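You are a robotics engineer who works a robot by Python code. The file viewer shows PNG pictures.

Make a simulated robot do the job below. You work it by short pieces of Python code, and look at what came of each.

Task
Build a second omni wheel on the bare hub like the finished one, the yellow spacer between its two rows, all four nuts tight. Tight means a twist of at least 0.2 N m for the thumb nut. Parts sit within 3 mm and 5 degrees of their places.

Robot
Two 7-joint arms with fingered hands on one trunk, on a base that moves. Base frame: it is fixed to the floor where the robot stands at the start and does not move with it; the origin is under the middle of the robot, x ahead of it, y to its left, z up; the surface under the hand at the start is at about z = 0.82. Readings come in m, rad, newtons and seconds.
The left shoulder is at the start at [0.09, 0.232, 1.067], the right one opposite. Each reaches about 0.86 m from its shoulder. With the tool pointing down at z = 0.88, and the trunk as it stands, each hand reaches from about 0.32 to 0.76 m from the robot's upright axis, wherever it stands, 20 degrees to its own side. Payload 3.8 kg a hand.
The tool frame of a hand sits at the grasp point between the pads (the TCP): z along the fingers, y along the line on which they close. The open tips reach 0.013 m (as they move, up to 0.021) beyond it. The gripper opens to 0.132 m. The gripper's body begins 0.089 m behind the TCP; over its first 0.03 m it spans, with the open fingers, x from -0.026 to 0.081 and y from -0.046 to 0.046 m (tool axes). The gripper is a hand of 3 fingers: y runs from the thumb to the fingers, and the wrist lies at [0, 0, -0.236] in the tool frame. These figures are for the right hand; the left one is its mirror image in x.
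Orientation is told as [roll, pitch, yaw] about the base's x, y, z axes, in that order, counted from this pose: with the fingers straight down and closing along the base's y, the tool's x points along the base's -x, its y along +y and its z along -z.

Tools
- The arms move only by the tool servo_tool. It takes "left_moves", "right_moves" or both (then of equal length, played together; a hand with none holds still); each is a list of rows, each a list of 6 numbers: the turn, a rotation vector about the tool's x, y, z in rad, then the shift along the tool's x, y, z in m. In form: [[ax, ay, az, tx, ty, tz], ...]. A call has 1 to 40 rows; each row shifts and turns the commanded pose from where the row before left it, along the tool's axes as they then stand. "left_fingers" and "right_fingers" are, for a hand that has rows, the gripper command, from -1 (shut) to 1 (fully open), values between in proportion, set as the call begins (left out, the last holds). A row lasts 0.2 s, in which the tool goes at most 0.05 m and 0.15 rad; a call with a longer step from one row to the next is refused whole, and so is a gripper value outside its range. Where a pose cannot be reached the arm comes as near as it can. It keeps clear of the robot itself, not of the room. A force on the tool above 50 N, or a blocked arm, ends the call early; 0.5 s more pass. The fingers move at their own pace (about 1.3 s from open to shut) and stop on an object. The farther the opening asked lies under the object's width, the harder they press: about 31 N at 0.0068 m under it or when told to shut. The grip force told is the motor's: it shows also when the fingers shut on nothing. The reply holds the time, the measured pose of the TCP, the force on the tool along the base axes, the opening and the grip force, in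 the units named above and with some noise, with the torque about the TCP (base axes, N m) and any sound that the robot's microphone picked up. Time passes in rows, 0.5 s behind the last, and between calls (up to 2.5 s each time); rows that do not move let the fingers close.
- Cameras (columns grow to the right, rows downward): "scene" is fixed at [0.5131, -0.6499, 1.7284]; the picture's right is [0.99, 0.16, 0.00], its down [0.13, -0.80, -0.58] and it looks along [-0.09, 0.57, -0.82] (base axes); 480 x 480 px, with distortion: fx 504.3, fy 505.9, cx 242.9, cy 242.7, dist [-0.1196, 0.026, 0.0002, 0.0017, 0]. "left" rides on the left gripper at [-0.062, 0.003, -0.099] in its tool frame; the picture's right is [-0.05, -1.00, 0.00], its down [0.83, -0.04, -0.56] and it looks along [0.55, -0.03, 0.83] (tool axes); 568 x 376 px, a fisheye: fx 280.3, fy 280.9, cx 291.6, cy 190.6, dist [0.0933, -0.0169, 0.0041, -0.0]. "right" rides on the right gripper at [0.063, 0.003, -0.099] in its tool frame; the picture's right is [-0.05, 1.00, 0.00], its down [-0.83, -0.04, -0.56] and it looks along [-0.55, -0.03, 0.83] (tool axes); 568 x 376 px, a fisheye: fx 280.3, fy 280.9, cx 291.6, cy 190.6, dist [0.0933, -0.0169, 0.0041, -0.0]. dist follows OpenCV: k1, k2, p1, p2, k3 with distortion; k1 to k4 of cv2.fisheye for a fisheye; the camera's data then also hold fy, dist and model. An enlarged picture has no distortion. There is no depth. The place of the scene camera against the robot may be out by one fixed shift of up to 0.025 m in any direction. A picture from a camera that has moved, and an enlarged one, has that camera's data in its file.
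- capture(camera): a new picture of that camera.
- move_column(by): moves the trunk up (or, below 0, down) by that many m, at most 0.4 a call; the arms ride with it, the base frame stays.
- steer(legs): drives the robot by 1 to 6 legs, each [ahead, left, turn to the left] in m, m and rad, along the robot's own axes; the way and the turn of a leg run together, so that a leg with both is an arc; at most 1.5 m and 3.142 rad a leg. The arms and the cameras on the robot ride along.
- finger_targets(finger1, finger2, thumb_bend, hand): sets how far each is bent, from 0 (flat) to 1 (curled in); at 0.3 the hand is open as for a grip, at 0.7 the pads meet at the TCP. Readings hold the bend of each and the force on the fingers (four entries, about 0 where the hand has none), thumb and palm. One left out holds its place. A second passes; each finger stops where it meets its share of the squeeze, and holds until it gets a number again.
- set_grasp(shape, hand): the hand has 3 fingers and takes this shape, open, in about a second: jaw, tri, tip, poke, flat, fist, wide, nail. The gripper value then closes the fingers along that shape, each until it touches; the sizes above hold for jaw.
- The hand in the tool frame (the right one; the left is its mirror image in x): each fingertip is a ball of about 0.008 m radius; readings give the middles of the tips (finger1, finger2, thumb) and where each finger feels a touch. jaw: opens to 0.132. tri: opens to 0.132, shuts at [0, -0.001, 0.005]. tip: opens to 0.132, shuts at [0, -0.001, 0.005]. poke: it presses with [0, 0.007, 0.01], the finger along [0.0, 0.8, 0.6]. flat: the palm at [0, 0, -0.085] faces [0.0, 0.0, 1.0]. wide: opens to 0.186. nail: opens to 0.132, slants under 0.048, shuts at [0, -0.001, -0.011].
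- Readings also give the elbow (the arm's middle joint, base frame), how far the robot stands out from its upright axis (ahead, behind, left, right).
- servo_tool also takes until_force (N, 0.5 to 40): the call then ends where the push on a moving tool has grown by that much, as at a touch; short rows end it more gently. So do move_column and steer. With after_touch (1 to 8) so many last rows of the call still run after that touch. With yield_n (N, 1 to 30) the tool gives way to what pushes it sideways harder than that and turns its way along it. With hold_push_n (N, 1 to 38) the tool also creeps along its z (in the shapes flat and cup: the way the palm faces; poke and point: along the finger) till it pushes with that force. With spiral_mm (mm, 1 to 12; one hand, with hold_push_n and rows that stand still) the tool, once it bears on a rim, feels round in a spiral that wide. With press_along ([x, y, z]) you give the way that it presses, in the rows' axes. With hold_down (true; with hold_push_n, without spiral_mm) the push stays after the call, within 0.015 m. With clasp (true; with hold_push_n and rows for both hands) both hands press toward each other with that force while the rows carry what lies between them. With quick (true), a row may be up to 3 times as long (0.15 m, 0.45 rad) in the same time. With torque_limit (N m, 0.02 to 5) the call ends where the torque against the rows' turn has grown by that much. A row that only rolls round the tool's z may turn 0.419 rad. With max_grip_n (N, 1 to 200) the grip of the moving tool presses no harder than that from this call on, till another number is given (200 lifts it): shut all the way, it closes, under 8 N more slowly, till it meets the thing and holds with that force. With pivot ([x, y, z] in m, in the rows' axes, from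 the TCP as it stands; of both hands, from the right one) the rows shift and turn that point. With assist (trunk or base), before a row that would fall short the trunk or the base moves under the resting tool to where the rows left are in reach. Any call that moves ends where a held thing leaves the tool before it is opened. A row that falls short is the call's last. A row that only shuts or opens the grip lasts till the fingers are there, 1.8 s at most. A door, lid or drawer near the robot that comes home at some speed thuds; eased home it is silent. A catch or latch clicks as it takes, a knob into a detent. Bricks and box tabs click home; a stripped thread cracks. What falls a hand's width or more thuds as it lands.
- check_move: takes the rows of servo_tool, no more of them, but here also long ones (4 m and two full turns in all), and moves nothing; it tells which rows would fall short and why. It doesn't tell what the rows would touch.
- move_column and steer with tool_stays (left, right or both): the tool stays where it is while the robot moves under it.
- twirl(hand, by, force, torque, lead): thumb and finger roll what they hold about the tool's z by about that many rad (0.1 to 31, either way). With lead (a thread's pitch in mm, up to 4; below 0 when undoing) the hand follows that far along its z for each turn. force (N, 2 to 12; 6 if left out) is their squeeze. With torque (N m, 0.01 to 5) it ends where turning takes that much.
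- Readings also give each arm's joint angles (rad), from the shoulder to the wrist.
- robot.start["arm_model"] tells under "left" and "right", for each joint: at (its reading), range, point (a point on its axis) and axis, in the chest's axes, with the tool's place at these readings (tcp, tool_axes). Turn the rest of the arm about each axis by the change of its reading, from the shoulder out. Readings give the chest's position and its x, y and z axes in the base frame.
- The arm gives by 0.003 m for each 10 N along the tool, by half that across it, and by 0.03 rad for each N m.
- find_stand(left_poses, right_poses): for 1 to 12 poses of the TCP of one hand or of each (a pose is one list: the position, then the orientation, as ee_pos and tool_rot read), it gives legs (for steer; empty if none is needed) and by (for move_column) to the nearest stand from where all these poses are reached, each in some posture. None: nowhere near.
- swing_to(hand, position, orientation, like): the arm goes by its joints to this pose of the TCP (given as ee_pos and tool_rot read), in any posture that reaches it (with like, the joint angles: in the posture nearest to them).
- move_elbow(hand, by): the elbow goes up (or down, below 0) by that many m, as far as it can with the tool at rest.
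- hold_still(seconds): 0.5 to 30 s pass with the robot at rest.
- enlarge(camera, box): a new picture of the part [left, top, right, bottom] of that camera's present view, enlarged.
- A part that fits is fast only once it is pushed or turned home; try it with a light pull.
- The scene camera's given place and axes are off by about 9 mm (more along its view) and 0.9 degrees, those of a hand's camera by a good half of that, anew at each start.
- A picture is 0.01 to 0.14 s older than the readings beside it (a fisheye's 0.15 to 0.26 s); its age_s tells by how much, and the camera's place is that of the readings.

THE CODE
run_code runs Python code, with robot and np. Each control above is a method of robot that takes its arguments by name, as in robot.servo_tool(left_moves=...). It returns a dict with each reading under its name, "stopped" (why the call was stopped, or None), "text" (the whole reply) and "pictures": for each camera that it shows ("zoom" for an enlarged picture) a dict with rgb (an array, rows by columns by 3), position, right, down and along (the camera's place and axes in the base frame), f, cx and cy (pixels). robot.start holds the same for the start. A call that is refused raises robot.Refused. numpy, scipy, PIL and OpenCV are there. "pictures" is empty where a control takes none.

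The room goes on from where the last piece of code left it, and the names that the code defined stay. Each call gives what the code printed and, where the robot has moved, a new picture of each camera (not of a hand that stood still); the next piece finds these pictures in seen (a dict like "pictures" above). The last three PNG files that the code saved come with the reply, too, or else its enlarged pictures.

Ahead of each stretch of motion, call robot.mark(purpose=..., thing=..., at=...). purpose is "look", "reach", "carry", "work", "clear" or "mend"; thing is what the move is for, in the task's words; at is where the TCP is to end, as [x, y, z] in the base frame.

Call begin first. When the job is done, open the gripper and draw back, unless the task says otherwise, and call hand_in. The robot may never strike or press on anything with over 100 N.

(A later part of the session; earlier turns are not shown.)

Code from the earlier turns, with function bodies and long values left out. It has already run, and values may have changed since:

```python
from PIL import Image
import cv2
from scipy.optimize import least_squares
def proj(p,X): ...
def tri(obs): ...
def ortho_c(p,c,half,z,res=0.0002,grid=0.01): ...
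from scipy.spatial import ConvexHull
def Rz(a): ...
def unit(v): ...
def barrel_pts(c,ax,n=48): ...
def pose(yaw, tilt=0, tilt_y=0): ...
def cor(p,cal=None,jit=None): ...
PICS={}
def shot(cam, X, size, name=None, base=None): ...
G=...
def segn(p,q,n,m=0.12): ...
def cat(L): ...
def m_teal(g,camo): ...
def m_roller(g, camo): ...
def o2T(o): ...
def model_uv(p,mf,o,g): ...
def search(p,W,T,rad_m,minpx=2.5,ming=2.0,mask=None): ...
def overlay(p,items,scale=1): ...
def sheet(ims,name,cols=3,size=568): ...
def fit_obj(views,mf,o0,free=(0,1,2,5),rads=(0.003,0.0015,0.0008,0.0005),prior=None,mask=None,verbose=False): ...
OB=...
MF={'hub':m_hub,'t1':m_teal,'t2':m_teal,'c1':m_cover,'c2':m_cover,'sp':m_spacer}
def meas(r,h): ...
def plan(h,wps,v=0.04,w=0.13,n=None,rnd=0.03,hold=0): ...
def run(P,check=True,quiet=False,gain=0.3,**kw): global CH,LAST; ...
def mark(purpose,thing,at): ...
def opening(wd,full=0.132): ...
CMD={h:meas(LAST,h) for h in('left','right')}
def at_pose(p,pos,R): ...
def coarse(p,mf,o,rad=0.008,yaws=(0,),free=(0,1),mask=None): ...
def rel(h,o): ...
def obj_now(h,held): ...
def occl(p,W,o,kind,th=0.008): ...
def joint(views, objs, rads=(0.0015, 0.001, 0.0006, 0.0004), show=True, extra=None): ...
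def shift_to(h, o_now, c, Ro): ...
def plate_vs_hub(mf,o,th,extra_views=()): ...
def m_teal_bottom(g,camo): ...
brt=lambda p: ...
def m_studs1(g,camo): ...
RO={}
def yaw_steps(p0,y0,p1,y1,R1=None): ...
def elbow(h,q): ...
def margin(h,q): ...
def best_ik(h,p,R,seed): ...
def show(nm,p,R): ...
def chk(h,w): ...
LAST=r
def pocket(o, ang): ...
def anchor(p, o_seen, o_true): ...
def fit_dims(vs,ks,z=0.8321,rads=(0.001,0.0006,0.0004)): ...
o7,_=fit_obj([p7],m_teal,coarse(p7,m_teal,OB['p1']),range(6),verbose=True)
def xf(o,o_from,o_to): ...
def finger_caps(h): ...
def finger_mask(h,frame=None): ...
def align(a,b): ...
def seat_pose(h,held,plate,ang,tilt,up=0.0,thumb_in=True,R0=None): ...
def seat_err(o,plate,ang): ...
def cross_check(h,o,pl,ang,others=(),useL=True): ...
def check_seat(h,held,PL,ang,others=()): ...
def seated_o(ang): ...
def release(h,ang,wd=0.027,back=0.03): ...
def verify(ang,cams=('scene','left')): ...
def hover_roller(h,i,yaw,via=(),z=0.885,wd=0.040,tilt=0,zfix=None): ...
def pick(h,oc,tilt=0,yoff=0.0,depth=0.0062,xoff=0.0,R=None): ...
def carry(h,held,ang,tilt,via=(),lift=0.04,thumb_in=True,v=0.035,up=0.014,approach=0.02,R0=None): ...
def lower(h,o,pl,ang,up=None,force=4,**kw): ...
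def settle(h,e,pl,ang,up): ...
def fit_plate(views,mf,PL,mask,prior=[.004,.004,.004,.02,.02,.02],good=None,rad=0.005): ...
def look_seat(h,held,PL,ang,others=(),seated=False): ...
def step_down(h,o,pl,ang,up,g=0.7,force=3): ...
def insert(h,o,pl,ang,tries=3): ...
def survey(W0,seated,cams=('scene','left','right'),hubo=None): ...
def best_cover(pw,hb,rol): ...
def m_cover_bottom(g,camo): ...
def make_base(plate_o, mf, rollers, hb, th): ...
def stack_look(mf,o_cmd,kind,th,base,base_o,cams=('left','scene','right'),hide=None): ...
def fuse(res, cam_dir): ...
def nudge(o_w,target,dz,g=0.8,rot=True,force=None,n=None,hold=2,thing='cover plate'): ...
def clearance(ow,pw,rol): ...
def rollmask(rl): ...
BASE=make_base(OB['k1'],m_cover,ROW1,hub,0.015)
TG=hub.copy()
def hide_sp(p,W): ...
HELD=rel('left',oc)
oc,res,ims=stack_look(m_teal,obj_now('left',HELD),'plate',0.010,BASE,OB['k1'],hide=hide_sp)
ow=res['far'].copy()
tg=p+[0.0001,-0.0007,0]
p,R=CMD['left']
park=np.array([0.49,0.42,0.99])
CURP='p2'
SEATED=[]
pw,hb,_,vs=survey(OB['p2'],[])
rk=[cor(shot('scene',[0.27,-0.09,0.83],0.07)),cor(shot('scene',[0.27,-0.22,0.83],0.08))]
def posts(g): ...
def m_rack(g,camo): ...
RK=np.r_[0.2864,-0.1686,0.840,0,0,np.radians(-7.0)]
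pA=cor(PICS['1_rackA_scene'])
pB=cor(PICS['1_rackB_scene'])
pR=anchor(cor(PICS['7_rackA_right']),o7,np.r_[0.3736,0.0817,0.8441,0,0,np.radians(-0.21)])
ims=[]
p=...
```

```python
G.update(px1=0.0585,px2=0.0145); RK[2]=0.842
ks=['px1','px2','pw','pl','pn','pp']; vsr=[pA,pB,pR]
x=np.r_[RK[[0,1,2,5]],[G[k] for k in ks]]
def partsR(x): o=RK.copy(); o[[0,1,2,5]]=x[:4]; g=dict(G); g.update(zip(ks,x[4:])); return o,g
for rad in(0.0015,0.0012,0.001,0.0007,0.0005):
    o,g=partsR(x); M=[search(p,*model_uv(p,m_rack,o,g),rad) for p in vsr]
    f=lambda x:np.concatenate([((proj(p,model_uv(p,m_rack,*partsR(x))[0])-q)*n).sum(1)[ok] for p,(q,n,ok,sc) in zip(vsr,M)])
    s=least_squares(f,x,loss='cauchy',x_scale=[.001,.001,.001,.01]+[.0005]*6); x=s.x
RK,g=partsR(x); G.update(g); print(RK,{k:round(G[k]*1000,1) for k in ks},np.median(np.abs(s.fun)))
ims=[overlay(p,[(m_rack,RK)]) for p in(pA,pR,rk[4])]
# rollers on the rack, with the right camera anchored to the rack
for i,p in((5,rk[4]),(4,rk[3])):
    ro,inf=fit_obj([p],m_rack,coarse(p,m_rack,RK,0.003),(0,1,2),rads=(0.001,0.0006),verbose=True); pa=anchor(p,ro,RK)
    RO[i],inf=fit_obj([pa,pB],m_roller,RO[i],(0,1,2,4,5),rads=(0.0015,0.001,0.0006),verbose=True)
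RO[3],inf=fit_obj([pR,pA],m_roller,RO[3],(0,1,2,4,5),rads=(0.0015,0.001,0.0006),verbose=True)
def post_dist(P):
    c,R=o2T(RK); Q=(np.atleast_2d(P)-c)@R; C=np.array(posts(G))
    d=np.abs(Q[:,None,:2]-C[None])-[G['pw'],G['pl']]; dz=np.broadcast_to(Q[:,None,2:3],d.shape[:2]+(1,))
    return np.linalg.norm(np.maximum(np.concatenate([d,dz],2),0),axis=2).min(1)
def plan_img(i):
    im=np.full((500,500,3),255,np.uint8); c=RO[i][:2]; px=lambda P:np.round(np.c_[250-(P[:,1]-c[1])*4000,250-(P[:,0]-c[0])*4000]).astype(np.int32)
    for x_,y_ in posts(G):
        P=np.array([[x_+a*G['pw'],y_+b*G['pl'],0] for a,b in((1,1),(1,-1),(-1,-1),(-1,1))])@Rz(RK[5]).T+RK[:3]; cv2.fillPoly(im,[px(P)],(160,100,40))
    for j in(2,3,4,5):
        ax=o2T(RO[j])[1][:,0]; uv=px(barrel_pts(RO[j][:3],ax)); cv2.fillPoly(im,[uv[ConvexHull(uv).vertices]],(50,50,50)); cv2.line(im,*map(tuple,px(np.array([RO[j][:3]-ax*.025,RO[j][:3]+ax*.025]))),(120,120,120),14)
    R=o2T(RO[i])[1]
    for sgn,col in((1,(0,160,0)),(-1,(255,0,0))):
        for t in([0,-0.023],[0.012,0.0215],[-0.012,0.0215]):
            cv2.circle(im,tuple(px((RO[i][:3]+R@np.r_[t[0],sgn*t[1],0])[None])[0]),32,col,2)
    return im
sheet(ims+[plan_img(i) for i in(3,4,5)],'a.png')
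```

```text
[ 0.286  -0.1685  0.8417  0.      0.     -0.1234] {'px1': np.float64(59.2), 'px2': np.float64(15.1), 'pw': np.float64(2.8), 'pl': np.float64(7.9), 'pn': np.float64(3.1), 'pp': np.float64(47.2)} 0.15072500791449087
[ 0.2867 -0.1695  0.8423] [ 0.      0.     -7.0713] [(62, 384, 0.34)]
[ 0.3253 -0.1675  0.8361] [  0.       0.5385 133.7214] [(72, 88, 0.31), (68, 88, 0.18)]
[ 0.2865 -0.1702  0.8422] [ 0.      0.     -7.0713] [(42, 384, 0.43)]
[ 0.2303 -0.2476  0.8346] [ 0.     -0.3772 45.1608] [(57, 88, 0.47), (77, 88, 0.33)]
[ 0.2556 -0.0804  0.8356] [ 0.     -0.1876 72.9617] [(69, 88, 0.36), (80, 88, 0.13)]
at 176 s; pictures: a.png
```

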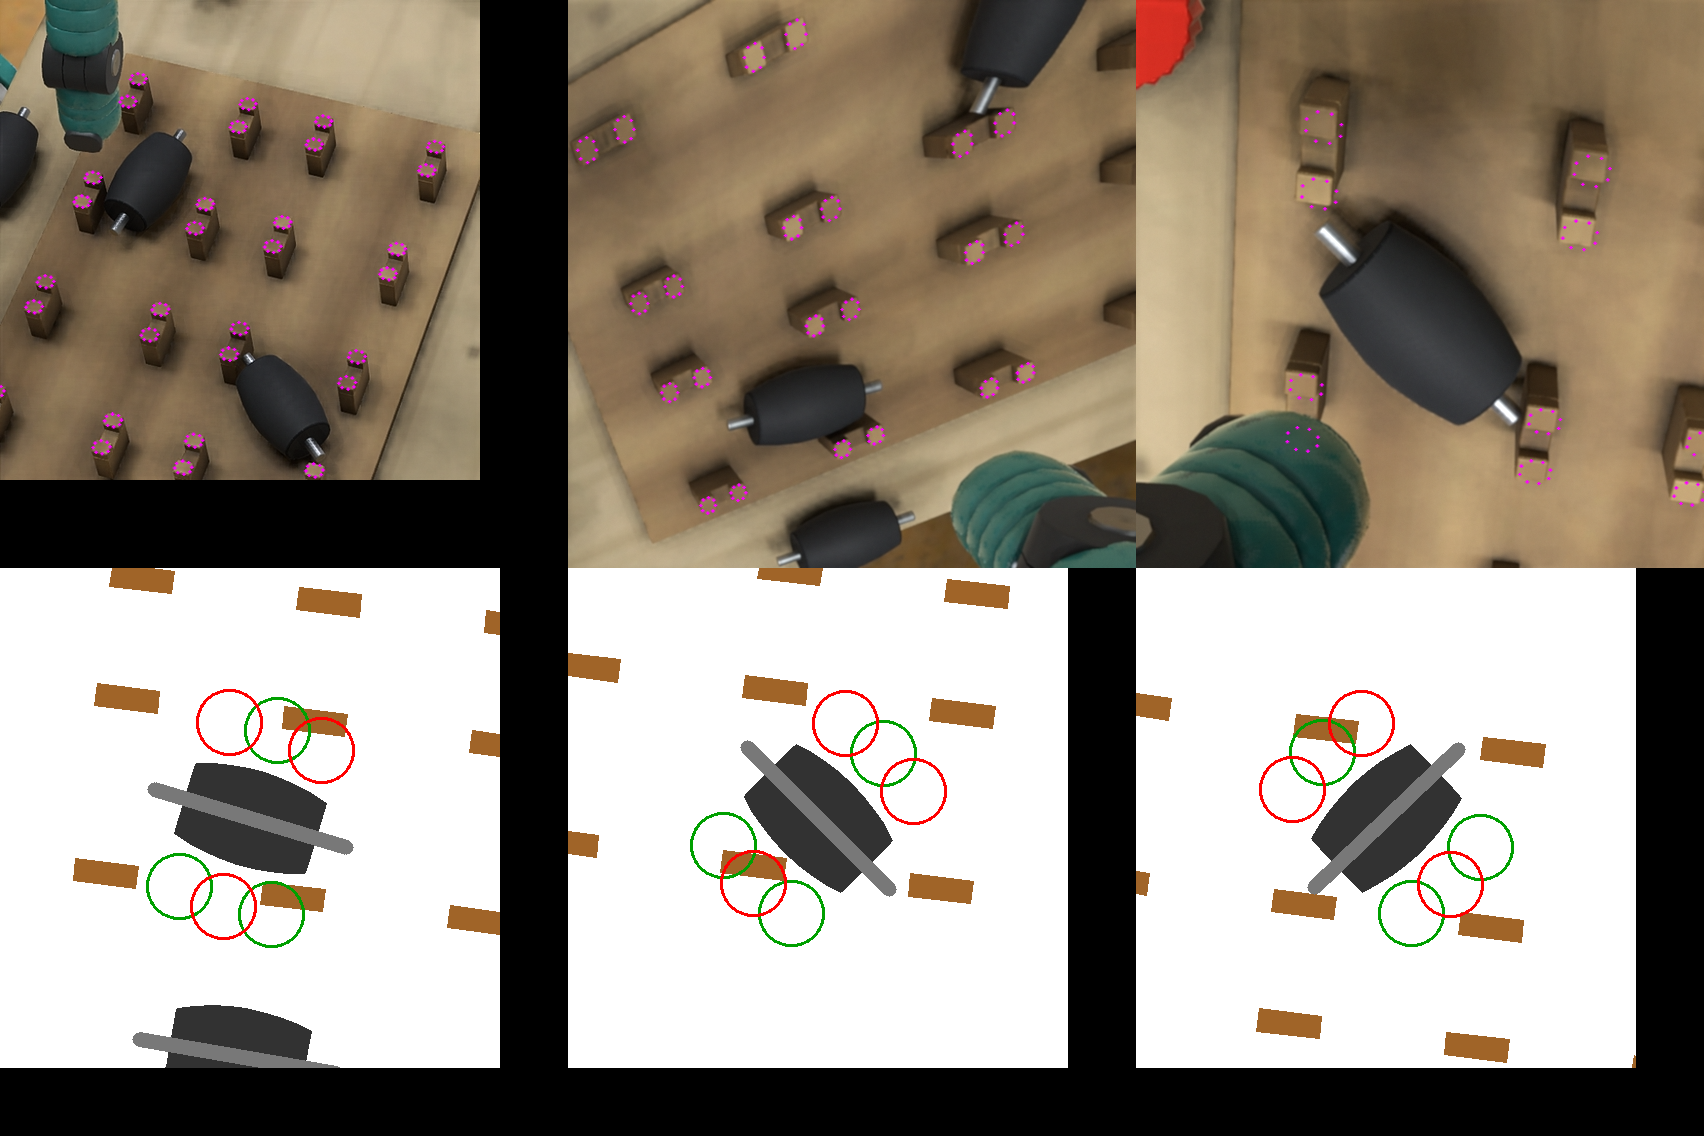

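```python
p=cor(shot('scene',RO[11][:3]+[0,-0.02,0],0.04))
RO[11],_=fit_obj([p],m_roller,RO[11],(0,1,5),verbose=True)
a=ortho_c(p,RO[11][:2]+[0,-0.015],0.05,0.826,0.0002)
Image.fromarray(np.hstack([np.pad(p['rgb'],((0,20),(0,0),(0,0))),a[:500,:500]])).save('a.png')
```

```text
[ 0.3521 -0.3899  0.832 ] [ 0.      0.     19.0042] [(77, 88, 0.23)]
at 176 s; pictures: a.png
```

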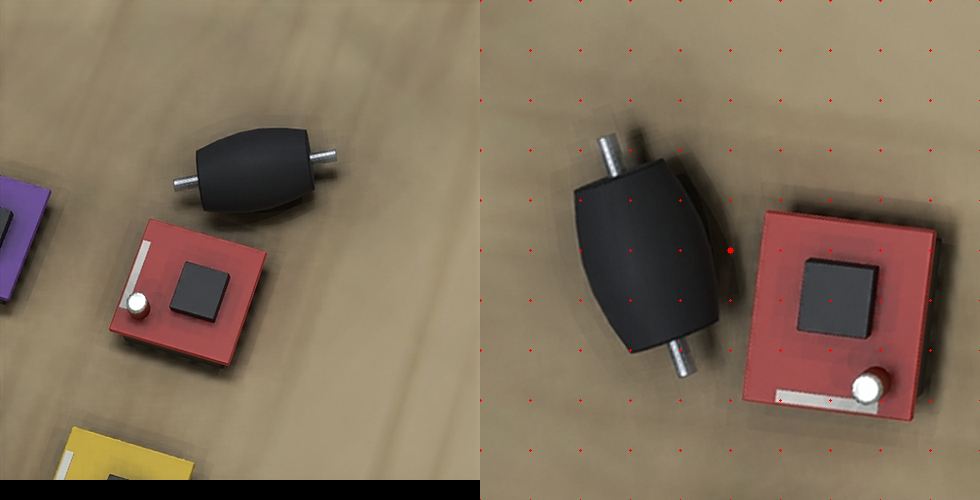

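```python
CMD['right']=meas(LAST,'right')
oc,info,im=hover_roller('right',11,19,via=[([0.34,-0.35,0.93],None)],wd=0.033,z=0.885)
q=at_pose(shot('right',[0.341,-0.43,0.828],0.035),*CMD['right']); qa=anchor(q,oc,RO[11])
ps11=p
sheet([im,q['rgb'],ps11['rgb']],'a.png')
```

```text
right t=179.2 stop=None pos=[ 0.3504 -0.3891  0.8858] rot=[-0.2 -0.1 19.1] F=[0.0, -0.2, -0.7] T=[0.0, 0.03, 0.0] w=0.0339 grip=0.0
   q=[2.393, 1.93, -1.93, 1.805, -1.346, 1.475, 1.543] tips=[[0.0124, 0.0246, 0.0044], [-0.0125, 0.0256, 0.0043], [0.0004, -0.0253, 0.0045]] ff=[0.0, 0.0, 0.1, 0.0, 0.0, 0.0]
   right joints allow a turn about the tool's z of: [1.396, -4.538]
   rows 13 err mm [-1.7  0.8  0.8] deg [-0.2  -0.13  0.14]
[ 0.3519 -0.3903  0.833 ] [ 0.      0.1064 19.3778] [(69, 88, 0.35)]
at 179 s; pictures: scene, right, a.png
```

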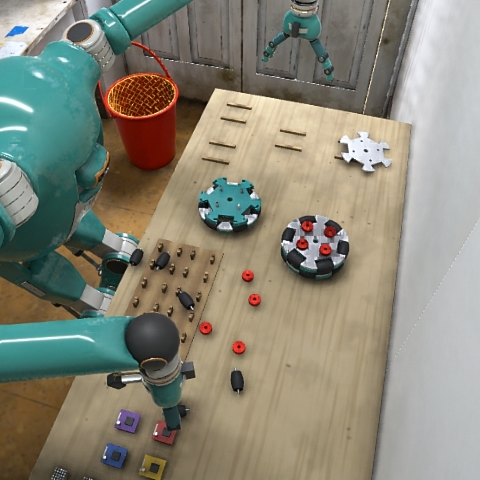

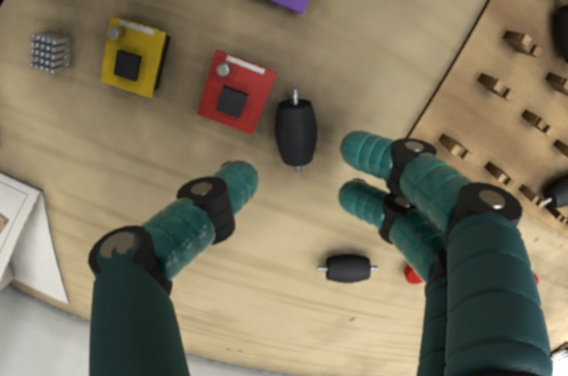

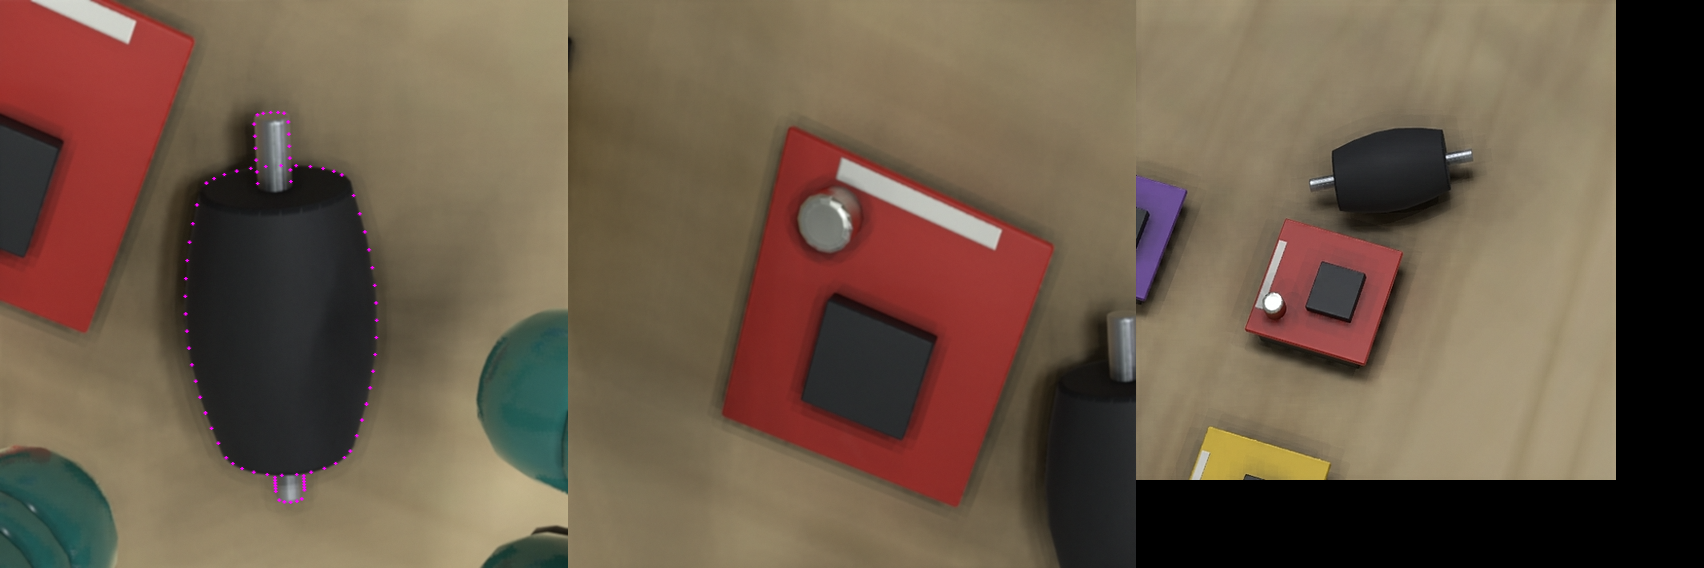

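```python
for a,b in[((958-568,505),(1402-1136,253)),((1053-568,245),(1286-1136,220)),((791-568,127),(1246-1136,329)),((723-568,413),(1365-1136,363)),((902-568,438),(1365-1136,276))]:
    X,e=tri([(qa,a),(ps11,b)]); print(X,np.round(e,4),'in roller frame',np.round((X-RO[11][:3])@o2T(RO[11])[1]*1000,1))
```

```text
[ 0.3607 -0.4133  0.83  ] [0.0001 0.0001] in roller frame [  0.5 -25.   -2. ]
[ 0.3233 -0.4086  0.8292] [0.0001 0.0001] in roller frame [-33.4  -8.3  -2.8]
[ 0.3191 -0.4418  0.8296] [0.0002 0.0002] in roller frame [-48.2 -38.4  -2.4]
[ 0.3565 -0.4466  0.8302] [0.0004 0.0004] in roller frame [-14.3 -55.1  -1.8]
[ 0.3517 -0.4224  0.8334] [0.0001 0.0001] in roller frame [-11.  -30.7   1.4]
at 179 s; pictures: none, as the robot has not moved
```

```python
def seated_o(ang):
    c,d,n=pocket(OB[CURP],ang); return np.r_[c,0,0,np.arctan2(d[1],d[0])+np.pi/2]
HR,im=pick('right',oc,tilt=11,depth=0.0073); ANG_=90
o,pl,ims=carry('right',HR,ANG_,28,via=[([0.355,-0.30,0.935],None),([0.372,0.10,0.94],None)],lift=0.06,approach=0.022,up=0.021,v=0.04)
o,pl,ims2=insert('right',o,pl,ANG_)
sheet(ims+ims2,'a.png')
```

```text
width 0.0222 [2.5, 1.8, 0.0, 0.0, 5.9, 0.0] [-0.1, -1.2, 1.4] [[0.0114, 0.0173, 0.0038], [-0.0119, 0.0167, 0.0043], [-0.0002, -0.0171, 0.0034]]
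held [0.23 0.78 7.54] [ 0.64 -0.52] [(48, 88, 0.49)]
right t=186.1 stop=None pos=[0.3745 0.1455 0.8911] rot=[-28.1   0.1  -1. ] F=[0.1, 0.5, -0.1] T=[0.01, -0.02, -0.02] w=0.0217 grip=8.6
   q=[2.566, 0.211, -1.894, 1.187, -1.011, 1.681, 2.883] tips=[[0.0126, 0.017, 0.0045], [-0.0119, 0.0167, 0.0043], [0.0001, -0.016, 0.0036]] ff=[2.4, 2.1, 0.0, 0.0, 4.4, 0.0]
   right joints allow a turn about the tool's z of: [0.524, -5.934]
   rows 20 err mm [-0.6  0.  -1.4] deg [-0.13 -0.1   0.12]
roller [(55, 88, 0.56)] in tool [-0.13  0.81  7.75] plate [0.3738 0.081  0.868 ] [ 0.27  0.14 89.65] [(231, 370, 0.3), (36, 370, 0.36)]
radial, axial, up mm; yaw, pitch deg: [ 1.38 -0.68 19.6   0.1   0.39]  if unshifted [ 1.47 -0.32 19.8  -0.11 -0.3 ]
down None [-0.2, -0.2, 2.4] [2.2, 2.3, 0.0, 0.1, 5.2, 0.1]
roller [(56, 88, 0.49)] in tool [0.01 0.56 7.86] plate [0.3726 0.0811 0.8685] [ 0.35  0.29 89.52] [(243, 370, 0.29), (55, 370, 0.25)]
radial, axial, up mm; yaw, pitch deg: [ 0.11 -1.18 12.25  0.58  0.63]  if unshifted [ 0.38 -1.33 12.23 -0.02  0.3 ]
down None [-0.8, -0.5, -0.3] [2.6, 2.6, 0.0, 0.1, 5.3, 0.0]
roller [(52, 88, 0.47)] in tool [0.   0.42 8.08] plate [0.372  0.081  0.8697] [ 0.2   0.31 89.4 ] [(240, 370, 0.31), (56, 370, 0.28)]
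radial, axial, up mm; yaw, pitch deg: [-0.06 -0.75 10.78  0.22  0.9 ]  if unshifted [ 0.17 -0.74 10.9  -0.12  0.15]
down None [0.8, -0.8, 0.6] [2.7, 2.6, 0.1, 0.0, 5.3, 0.0]
roller [(53, 88, 0.54)] in tool [0.05 0.45 7.95] plate [0.3727 0.0817 0.8691] [ 0.18  0.17 89.64] [(242, 370, 0.31), (55, 370, 0.25)]
radial, axial, up mm; yaw, pitch deg: [-0.59  0.37 11.08  0.3   0.23]  if unshifted [-0.68  0.32 10.98  0.24  0.02]
down None [0.5, -1.1, -0.9] [2.5, 2.6, 0.1, 0.1, 5.4, 0.1]
roller [(25, 88, 0.21)] in tool [0.13 0.37 7.97] plate [0.3732 0.0809 0.8691] [ 0.19  0.19 89.59] [(261, 370, 0.29), (60, 370, 0.26)]
radial, axial, up mm; yaw, pitch deg: [ 0.43  0.72  0.71  0.22 -0.16]  if unshifted [0.51 0.65 0.69 0.26 0.22]
at 192 s; pictures: scene, right, a.png
```

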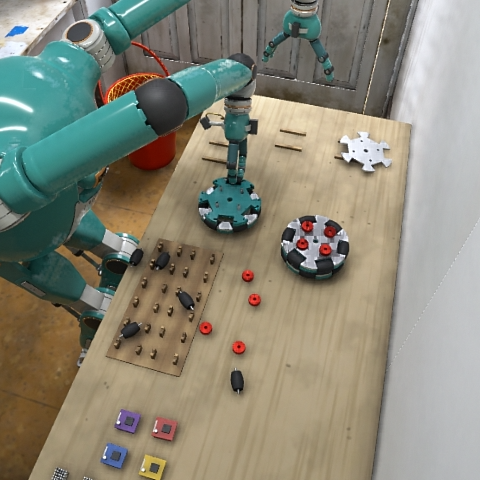

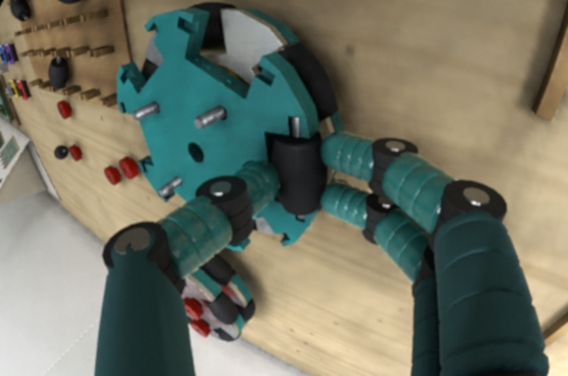

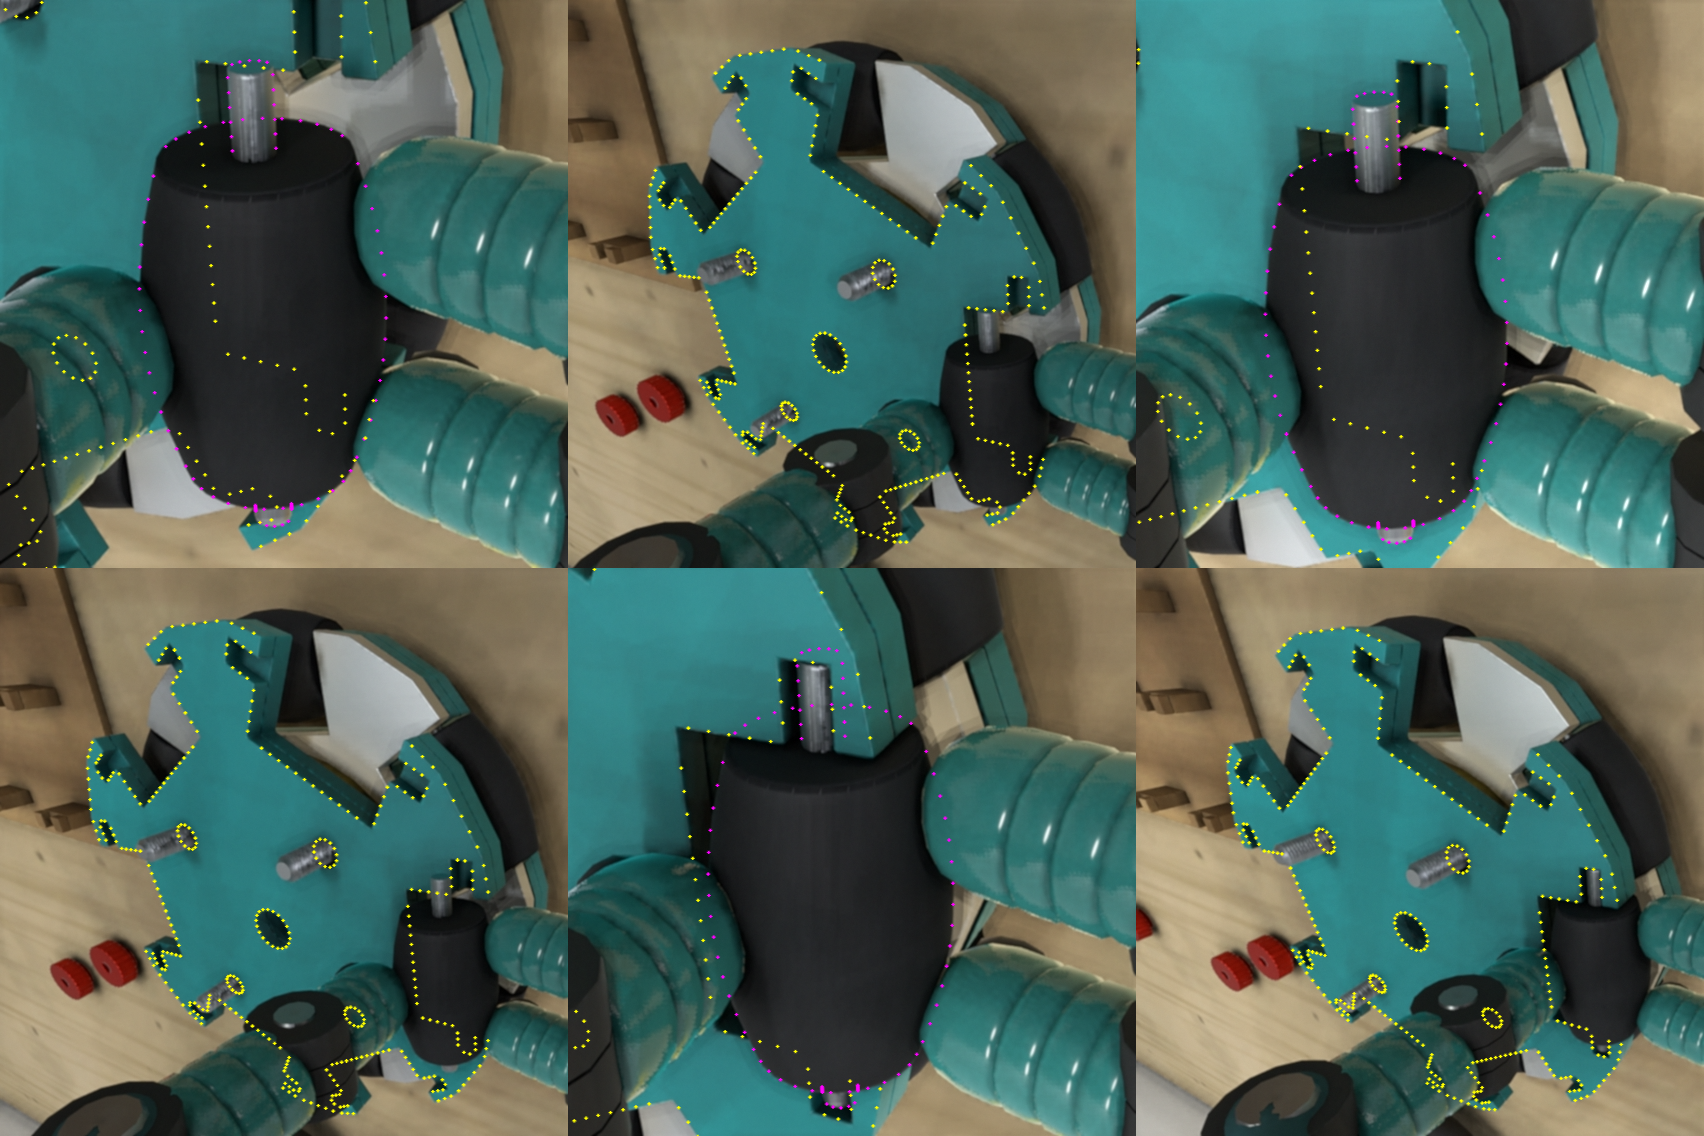

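```python
p=cor(shot('scene',RO[11][:3]+[0,-0.02,0],0.04)); Image.fromarray(np.hstack([ps11['rgb'],p['rgb']])).save('a.png')
def caps_at(tipy,shape='jaw'):
    out=[]
    for xx,s in ([(0,-1),(0.012,1),(-0.012,1)] if shape=='jaw' else [(0,-1),(0,1)]):
        y=tipy
        if s<0: dip=[np.interp(y,[.0167,.0314],[.0267,.0385]),np.interp(y,[.0167,.0314],[-.016,-.018])]; pip=[np.interp(y,[.0167,.0314],[.050,.056]),-.044]; z=0.004
        else: dip=[np.interp(y,[.0167,.0305],[.0326,.044]),-.0145]; pip=[np.interp(y,[.0167,.0305],[.045,.052]),-.044]; z=0.0048
        a=np.array([xx,s*y,z]); b=np.array([xx,s*dip[0],dip[1]]); c=np.array([xx,s*pip[0],pip[1]]); d=unit(a-b); back=np.array([0,d[2]*s,-d[1]*s])
        out+=[(a+(b-a)*t,0.008+0.0008*t) for t in np.linspace(0,1,6)]+[(b+[dx,0,0],0.0085) for dx in(-0.003,0.003)]+[(b+(c-b)*t,0.0095) for t in(0.33,0.66,1)]
        out+=[(a+back*0.0068+d*0.003+[dx,0,0],0.0018) for dx in(-0.004,0,0.004)]
    return np.array([o[0] for o in out]),np.array([o[1] for o in out])
def room(P,rad,skip):
    c,R=o2T(RK); Q=(P-c)@R
    d=np.maximum(np.c_[np.abs(Q[:,:2])-[0.075,0.1445],P[:,2]-0.8235],0)
    out=[(post_dist(P)-rad).min(),(np.linalg.norm(d,axis=1)-rad).min(),(P[:,2]-0.820-rad).min()]
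    for j in LEFT_R:
        if j!=skip:
            Qr=(P-RO[j][:3])@o2T(RO[j])[1]; out.append((np.linalg.norm(np.c_[np.maximum(np.abs(Qr[:,0])-0.013,0),Qr[:,1:]],axis=1)-0.012-rad).min())
    return min(out)
LEFT_R=[2,3,4,5,10]
qn=np.array(LAST['right_joint angles'])
for tx in(0,-6,-10,-14,-18):
    for ty in(0,8,14):
        R=pose(80.2,tx,-ty); 
        if R[1,2]>0 and ty: R=pose(80.2,tx,ty)
        tp=RO[2][:3]-R@[0,0,0.0068]; P,rad=caps_at(0.024)
        w=[(CMD['right'][0]+[0,0,0.05],CMD['right'][1]),([0.28,0.0,0.94],pose(50)),(tp+[0,0,0.05],R),(tp,R)]
        print(tx,ty,np.round(-R[:,2],2),'room %.1f'%(1000*room(P@R.T+tp,rad,2)),'wrist dist %.3f'%np.linalg.norm(tp-R[:,2]*0.236-[0.003,-0.14,1.067]),chk('right',w)[:150])
```

```text
0 0 [-0. -0.  1.] room 2.4 wrist dist 0.203 right hand would fall short: row 3, 4 (row 3: joint 4 at its end (1 is at the shoulder); short by 0.041 m and 0.175 rad; the last pose is in reach wit
0 8 [0.02 0.14 0.99] room 2.4 wrist dist 0.221 right hand would fall short: row 3, 4 (row 3: joint 1, 4 at its end (1 is at the shoulder); short by 0.02 m and 0.087 rad; another posture of the arm 
0 14 [0.04 0.24 0.97] room 2.0 wrist dist 0.236 right hand would fall short: row 4 (row 4: joint 1, 4 at its end (1 is at the shoulder); short by 0.05 m and 0.0 rad; the last pose is in reach with t
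-6 0 [ 0.1  -0.02  0.99] room -0.2 wrist dist 0.226 right hand would fall short: row 3, 4 (row 3: joint 1, 4 at its end (1 is at the shoulder); short by 0.018 m and 0.07 rad; another posture of the arm 
-6 8 [0.13 0.12 0.98] room -0.2 wrist dist 0.242 right hand would fall short: row 4 (row 4: joint 1, 4 at its end (1 is at the shoulder); short by 0.022 m and 0.0 rad; another posture of the arm reac
-6 14 [0.14 0.22 0.96] room 0.1 wrist dist 0.256 every row is in reach
-10 0 [ 0.17 -0.03  0.98] room -2.3 wrist dist 0.241 every row is in reach
-10 8 [0.19 0.11 0.98] room -2.2 wrist dist 0.256 every row is in reach
-10 14 [0.21 0.21 0.96] room -1.7 wrist dist 0.269 every row is in reach
-14 0 [ 0.24 -0.04  0.97] room -4.4 wrist dist 0.257 every row is in reach
-14 8 [0.26 0.1  0.96] room -4.1 wrist dist 0.270 every row is in reach
-14 14 [0.27 0.2  0.94] room -3.0 wrist dist 0.282 every row is in reach
-18 0 [ 0.3  -0.05  0.95] room -5.9 wrist dist 0.272 every row is in reach
-18 8 [0.33 0.09 0.94] room -5.4 wrist dist 0.285 every row is in reach
-18 14 [0.34 0.19 0.92] room -5.0 wrist dist 0.296 every row is in reach
at 192 s; pictures: scene, a.png
```

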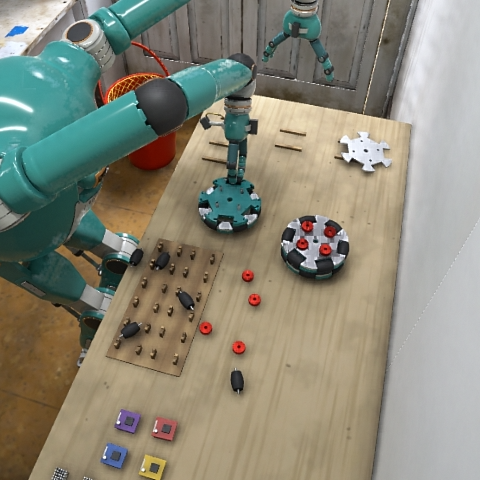

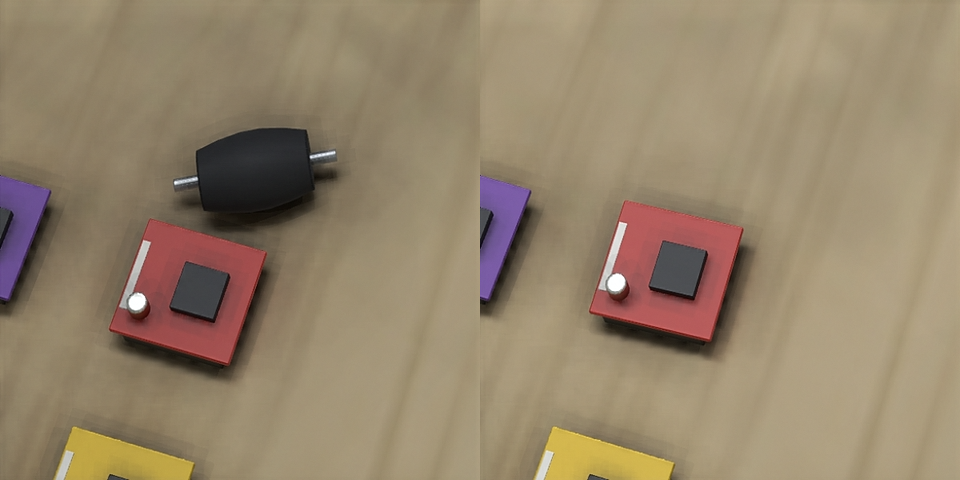

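```python
import inspect
print(seat_err(o,pl,90))
print(CMD['right'])
```

```text
[ 0.4272  0.7246  0.7079  0.2234 -0.1585]
(array([0.3728, 0.1449, 0.8743]), array([[-0.9997,  0.0154,  0.0195],
       [ 0.0044,  0.8826, -0.4701],
       [-0.0244, -0.4699, -0.8824]]))
at 192 s; pictures: none, as the robot has not moved
```

```python
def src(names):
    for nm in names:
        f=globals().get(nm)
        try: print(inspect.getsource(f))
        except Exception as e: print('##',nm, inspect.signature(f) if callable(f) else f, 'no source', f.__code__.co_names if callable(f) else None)
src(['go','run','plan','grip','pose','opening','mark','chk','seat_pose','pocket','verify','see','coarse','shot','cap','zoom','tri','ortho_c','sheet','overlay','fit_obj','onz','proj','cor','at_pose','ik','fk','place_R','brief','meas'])
print(G)
```

```text
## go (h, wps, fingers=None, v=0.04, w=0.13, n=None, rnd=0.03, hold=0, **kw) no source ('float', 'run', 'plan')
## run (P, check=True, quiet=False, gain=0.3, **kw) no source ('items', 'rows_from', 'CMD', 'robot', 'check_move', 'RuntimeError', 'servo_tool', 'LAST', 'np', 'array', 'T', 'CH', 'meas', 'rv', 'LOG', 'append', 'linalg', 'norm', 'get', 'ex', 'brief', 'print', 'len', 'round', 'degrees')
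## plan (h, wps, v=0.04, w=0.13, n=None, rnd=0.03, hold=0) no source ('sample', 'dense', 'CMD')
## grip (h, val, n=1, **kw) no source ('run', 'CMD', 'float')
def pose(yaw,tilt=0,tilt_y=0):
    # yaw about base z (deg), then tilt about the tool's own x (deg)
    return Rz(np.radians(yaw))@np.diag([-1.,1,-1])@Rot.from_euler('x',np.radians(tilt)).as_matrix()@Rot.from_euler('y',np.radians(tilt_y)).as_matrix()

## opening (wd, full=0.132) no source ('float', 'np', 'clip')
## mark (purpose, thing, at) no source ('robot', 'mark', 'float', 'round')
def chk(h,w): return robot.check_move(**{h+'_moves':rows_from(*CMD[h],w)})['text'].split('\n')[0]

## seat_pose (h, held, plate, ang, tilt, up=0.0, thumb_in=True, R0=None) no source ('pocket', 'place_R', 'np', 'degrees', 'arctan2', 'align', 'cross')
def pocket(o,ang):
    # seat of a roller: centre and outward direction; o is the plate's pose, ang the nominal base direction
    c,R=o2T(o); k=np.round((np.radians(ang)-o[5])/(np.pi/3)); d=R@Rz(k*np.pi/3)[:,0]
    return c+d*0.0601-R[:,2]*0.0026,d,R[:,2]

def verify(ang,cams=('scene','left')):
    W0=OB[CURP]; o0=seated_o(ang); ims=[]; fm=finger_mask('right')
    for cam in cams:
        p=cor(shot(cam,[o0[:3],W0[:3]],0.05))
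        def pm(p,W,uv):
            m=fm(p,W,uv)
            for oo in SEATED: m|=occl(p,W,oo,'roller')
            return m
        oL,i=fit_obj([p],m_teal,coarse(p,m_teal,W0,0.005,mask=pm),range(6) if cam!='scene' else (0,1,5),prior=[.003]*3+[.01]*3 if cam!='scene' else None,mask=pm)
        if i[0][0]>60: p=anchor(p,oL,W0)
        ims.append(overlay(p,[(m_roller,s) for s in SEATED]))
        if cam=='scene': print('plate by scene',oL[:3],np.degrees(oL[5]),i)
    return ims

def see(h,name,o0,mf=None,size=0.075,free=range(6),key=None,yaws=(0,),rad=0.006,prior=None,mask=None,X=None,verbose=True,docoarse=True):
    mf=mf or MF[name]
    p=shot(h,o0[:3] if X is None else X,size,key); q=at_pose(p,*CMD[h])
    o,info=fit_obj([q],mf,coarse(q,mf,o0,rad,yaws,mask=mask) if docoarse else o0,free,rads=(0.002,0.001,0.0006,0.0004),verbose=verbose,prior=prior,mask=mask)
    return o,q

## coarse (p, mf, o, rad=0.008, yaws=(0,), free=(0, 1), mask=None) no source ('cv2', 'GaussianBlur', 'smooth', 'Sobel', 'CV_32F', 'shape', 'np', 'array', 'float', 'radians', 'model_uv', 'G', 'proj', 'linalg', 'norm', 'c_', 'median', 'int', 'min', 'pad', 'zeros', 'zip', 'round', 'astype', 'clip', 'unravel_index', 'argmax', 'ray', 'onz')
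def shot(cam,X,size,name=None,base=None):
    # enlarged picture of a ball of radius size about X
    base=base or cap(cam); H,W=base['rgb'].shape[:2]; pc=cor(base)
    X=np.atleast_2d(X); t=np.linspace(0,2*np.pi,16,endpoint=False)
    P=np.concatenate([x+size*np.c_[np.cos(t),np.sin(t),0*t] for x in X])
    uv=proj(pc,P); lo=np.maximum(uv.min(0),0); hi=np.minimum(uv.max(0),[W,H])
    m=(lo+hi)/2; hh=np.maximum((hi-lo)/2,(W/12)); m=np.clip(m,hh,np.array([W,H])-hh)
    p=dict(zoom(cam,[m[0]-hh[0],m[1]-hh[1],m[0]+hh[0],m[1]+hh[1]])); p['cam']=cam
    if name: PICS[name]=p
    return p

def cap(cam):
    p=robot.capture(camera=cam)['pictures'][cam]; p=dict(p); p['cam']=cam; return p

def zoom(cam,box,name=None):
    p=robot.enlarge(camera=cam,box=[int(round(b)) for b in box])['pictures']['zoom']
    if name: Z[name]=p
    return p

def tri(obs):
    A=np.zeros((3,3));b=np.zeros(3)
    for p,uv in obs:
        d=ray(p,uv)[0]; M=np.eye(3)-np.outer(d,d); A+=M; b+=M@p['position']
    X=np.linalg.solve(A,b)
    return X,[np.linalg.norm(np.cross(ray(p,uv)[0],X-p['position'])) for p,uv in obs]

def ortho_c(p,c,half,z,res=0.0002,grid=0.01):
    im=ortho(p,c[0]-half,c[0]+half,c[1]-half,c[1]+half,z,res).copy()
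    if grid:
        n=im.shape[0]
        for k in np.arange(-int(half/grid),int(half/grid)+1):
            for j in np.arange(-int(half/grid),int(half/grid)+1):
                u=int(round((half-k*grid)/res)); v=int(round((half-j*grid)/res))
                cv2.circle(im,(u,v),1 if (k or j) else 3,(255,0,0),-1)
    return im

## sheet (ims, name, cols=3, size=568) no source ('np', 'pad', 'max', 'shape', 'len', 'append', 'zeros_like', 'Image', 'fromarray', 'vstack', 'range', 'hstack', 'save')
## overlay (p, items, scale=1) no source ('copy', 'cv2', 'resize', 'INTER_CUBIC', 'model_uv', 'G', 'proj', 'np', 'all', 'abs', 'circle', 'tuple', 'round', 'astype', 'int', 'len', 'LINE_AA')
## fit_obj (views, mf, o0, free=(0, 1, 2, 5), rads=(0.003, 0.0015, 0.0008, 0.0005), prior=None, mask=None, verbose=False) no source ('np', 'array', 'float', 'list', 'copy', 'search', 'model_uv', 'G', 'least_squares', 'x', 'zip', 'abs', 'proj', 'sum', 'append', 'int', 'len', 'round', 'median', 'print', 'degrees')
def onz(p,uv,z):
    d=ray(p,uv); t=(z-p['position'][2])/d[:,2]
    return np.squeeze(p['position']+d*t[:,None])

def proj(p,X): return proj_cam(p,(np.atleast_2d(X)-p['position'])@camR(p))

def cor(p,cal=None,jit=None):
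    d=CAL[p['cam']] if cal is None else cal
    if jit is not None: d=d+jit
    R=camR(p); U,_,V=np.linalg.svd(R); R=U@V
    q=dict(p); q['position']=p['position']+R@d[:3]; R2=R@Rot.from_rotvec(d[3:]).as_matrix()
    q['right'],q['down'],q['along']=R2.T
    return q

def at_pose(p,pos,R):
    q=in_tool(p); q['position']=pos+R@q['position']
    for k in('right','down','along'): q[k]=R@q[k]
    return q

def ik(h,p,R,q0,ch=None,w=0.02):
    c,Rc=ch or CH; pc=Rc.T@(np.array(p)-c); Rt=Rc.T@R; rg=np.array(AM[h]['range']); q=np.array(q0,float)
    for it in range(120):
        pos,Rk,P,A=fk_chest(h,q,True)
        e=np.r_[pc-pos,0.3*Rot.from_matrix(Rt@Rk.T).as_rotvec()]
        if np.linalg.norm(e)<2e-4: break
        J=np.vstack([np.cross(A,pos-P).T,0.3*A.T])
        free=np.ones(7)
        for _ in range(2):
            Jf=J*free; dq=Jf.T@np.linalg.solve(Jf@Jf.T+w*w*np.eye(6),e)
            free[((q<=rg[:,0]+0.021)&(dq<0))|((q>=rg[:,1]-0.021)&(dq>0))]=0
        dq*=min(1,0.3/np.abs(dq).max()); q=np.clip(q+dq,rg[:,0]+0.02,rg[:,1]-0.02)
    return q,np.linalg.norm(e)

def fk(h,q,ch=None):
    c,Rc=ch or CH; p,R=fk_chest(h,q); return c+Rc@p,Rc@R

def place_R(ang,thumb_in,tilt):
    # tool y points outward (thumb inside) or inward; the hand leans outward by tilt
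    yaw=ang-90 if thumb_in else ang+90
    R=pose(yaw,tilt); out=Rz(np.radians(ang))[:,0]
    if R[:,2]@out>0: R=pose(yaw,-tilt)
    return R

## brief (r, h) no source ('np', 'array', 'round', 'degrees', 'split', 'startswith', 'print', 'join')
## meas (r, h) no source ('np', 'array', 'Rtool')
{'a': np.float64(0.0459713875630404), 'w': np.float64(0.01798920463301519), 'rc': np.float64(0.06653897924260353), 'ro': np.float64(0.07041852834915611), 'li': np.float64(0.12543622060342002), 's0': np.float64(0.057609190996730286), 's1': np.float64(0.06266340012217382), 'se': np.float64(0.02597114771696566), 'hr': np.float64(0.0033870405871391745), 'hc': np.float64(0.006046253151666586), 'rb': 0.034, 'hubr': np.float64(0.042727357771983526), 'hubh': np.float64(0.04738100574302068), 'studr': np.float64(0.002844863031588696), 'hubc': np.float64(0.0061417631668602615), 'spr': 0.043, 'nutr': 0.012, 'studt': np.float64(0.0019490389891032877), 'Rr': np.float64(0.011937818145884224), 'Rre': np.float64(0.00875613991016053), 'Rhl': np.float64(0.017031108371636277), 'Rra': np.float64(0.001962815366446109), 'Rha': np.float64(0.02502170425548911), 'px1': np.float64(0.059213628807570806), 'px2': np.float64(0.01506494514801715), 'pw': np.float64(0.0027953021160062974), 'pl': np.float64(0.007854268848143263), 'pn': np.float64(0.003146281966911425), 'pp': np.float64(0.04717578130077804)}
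at 192 s; pictures: none, as the robot has not moved
```

```python
held=rel('right',o)
e=seat_err(o,pl,90); settle('right',e*np.array([1,1.3,1,1,1]),pl,90,0.7)
o,pl,ims=look_seat('right',held,pl,90,SEATED,seated=True)
sheet(ims,'a.png',2)
```

```text
settled [0.2, 0.1, -0.1]
roller [(27, 88, 0.34)] in tool [0.13 0.38 8.05] plate [0.3731 0.0812 0.8691] [ 0.17  0.24 89.42] [(266, 370, 0.3), (65, 370, 0.28)]
radial, axial, up mm; yaw, pitch deg: [-0.17  0.3   0.72 -0.12 -0.12]  if unshifted [-0.15  0.31  0.79  0.05 -0.14]
at 192 s; pictures: scene, a.png
```

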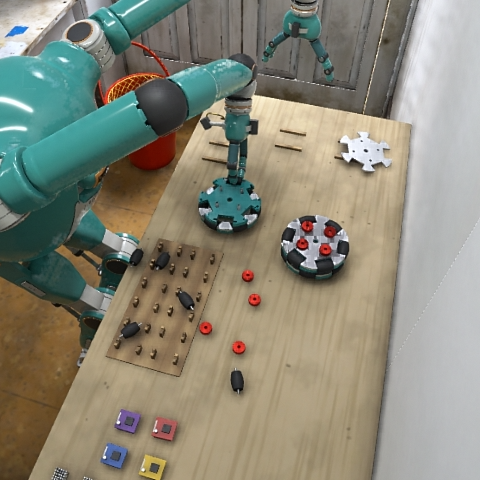

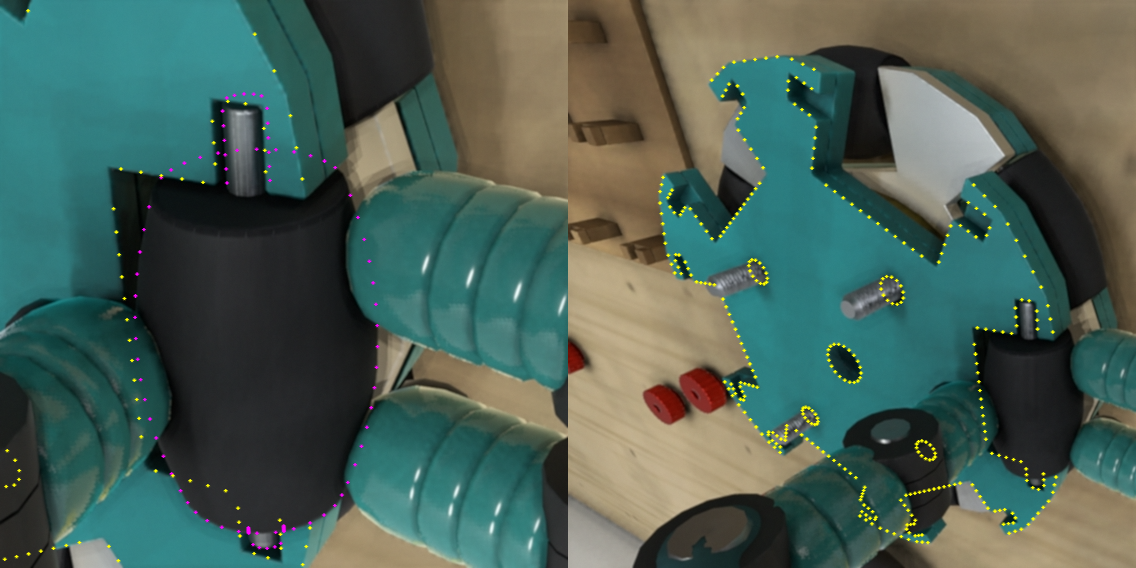

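```python
release('right',90,back=0.02)
p,R=CMD['right']
via=[(p+np.array([0,-0.002,0.045]),pose(12,-12 if (pose(0,-28)[:,2]@R[:,2])>(pose(0,28)[:,2]@R[:,2]) else 12)),(np.array([0.39,0.03,0.95]),pose(45)),(np.array([0.44,-0.27,0.93]),pose(100))]
print(chk('right',via+[(np.r_[RO[10][:2],0.885],pose(104.8))]))
oc,info,im=hover_roller('right',10,104.8,via)
print(oc,RO[10])
sheet([im]+verify(90),'a.png',3)
```

```text
released None 0.0263 [0.2, -0.3, 0.2]
every row is in reach
right t=198.3 stop=None pos=[ 0.4521 -0.3165  0.884 ] rot=[  0.3  -0.1 104.9] F=[0.3, -0.1, 1.0] T=[-0.01, 0.02, -0.03] w=0.0390 grip=0.0
   q=[2.14, 1.566, -1.649, 1.545, -1.3, 1.473, 0.147] tips=[[0.0126, 0.0282, 0.0054], [-0.0116, 0.028, 0.006], [0.0009, -0.0288, 0.0037]] ff=[0.0, 0.0, 0.0, 0.0, 0.1, 0.0]
   right joints allow a turn about the tool's z of: [2.793, -3.142]
   rows 20 err mm [ 1.2  0.4 -1. ] deg [-0.02  0.29  0.11]
[ 0.4498 -0.3163  0.8324] [  0.      -0.1106 -75.4422] [(80, 88, 0.36)]
[ 0.4498 -0.3163  0.8324  0.     -0.0019 -1.3167] [ 0.4509 -0.3169  0.832   0.      0.     -1.3129]
plate by scene [0.3743 0.0819 0.8671] 89.29754186768687 [(354, 370, 0.11)]
at 198 s; pictures: scene, right, a.png
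```

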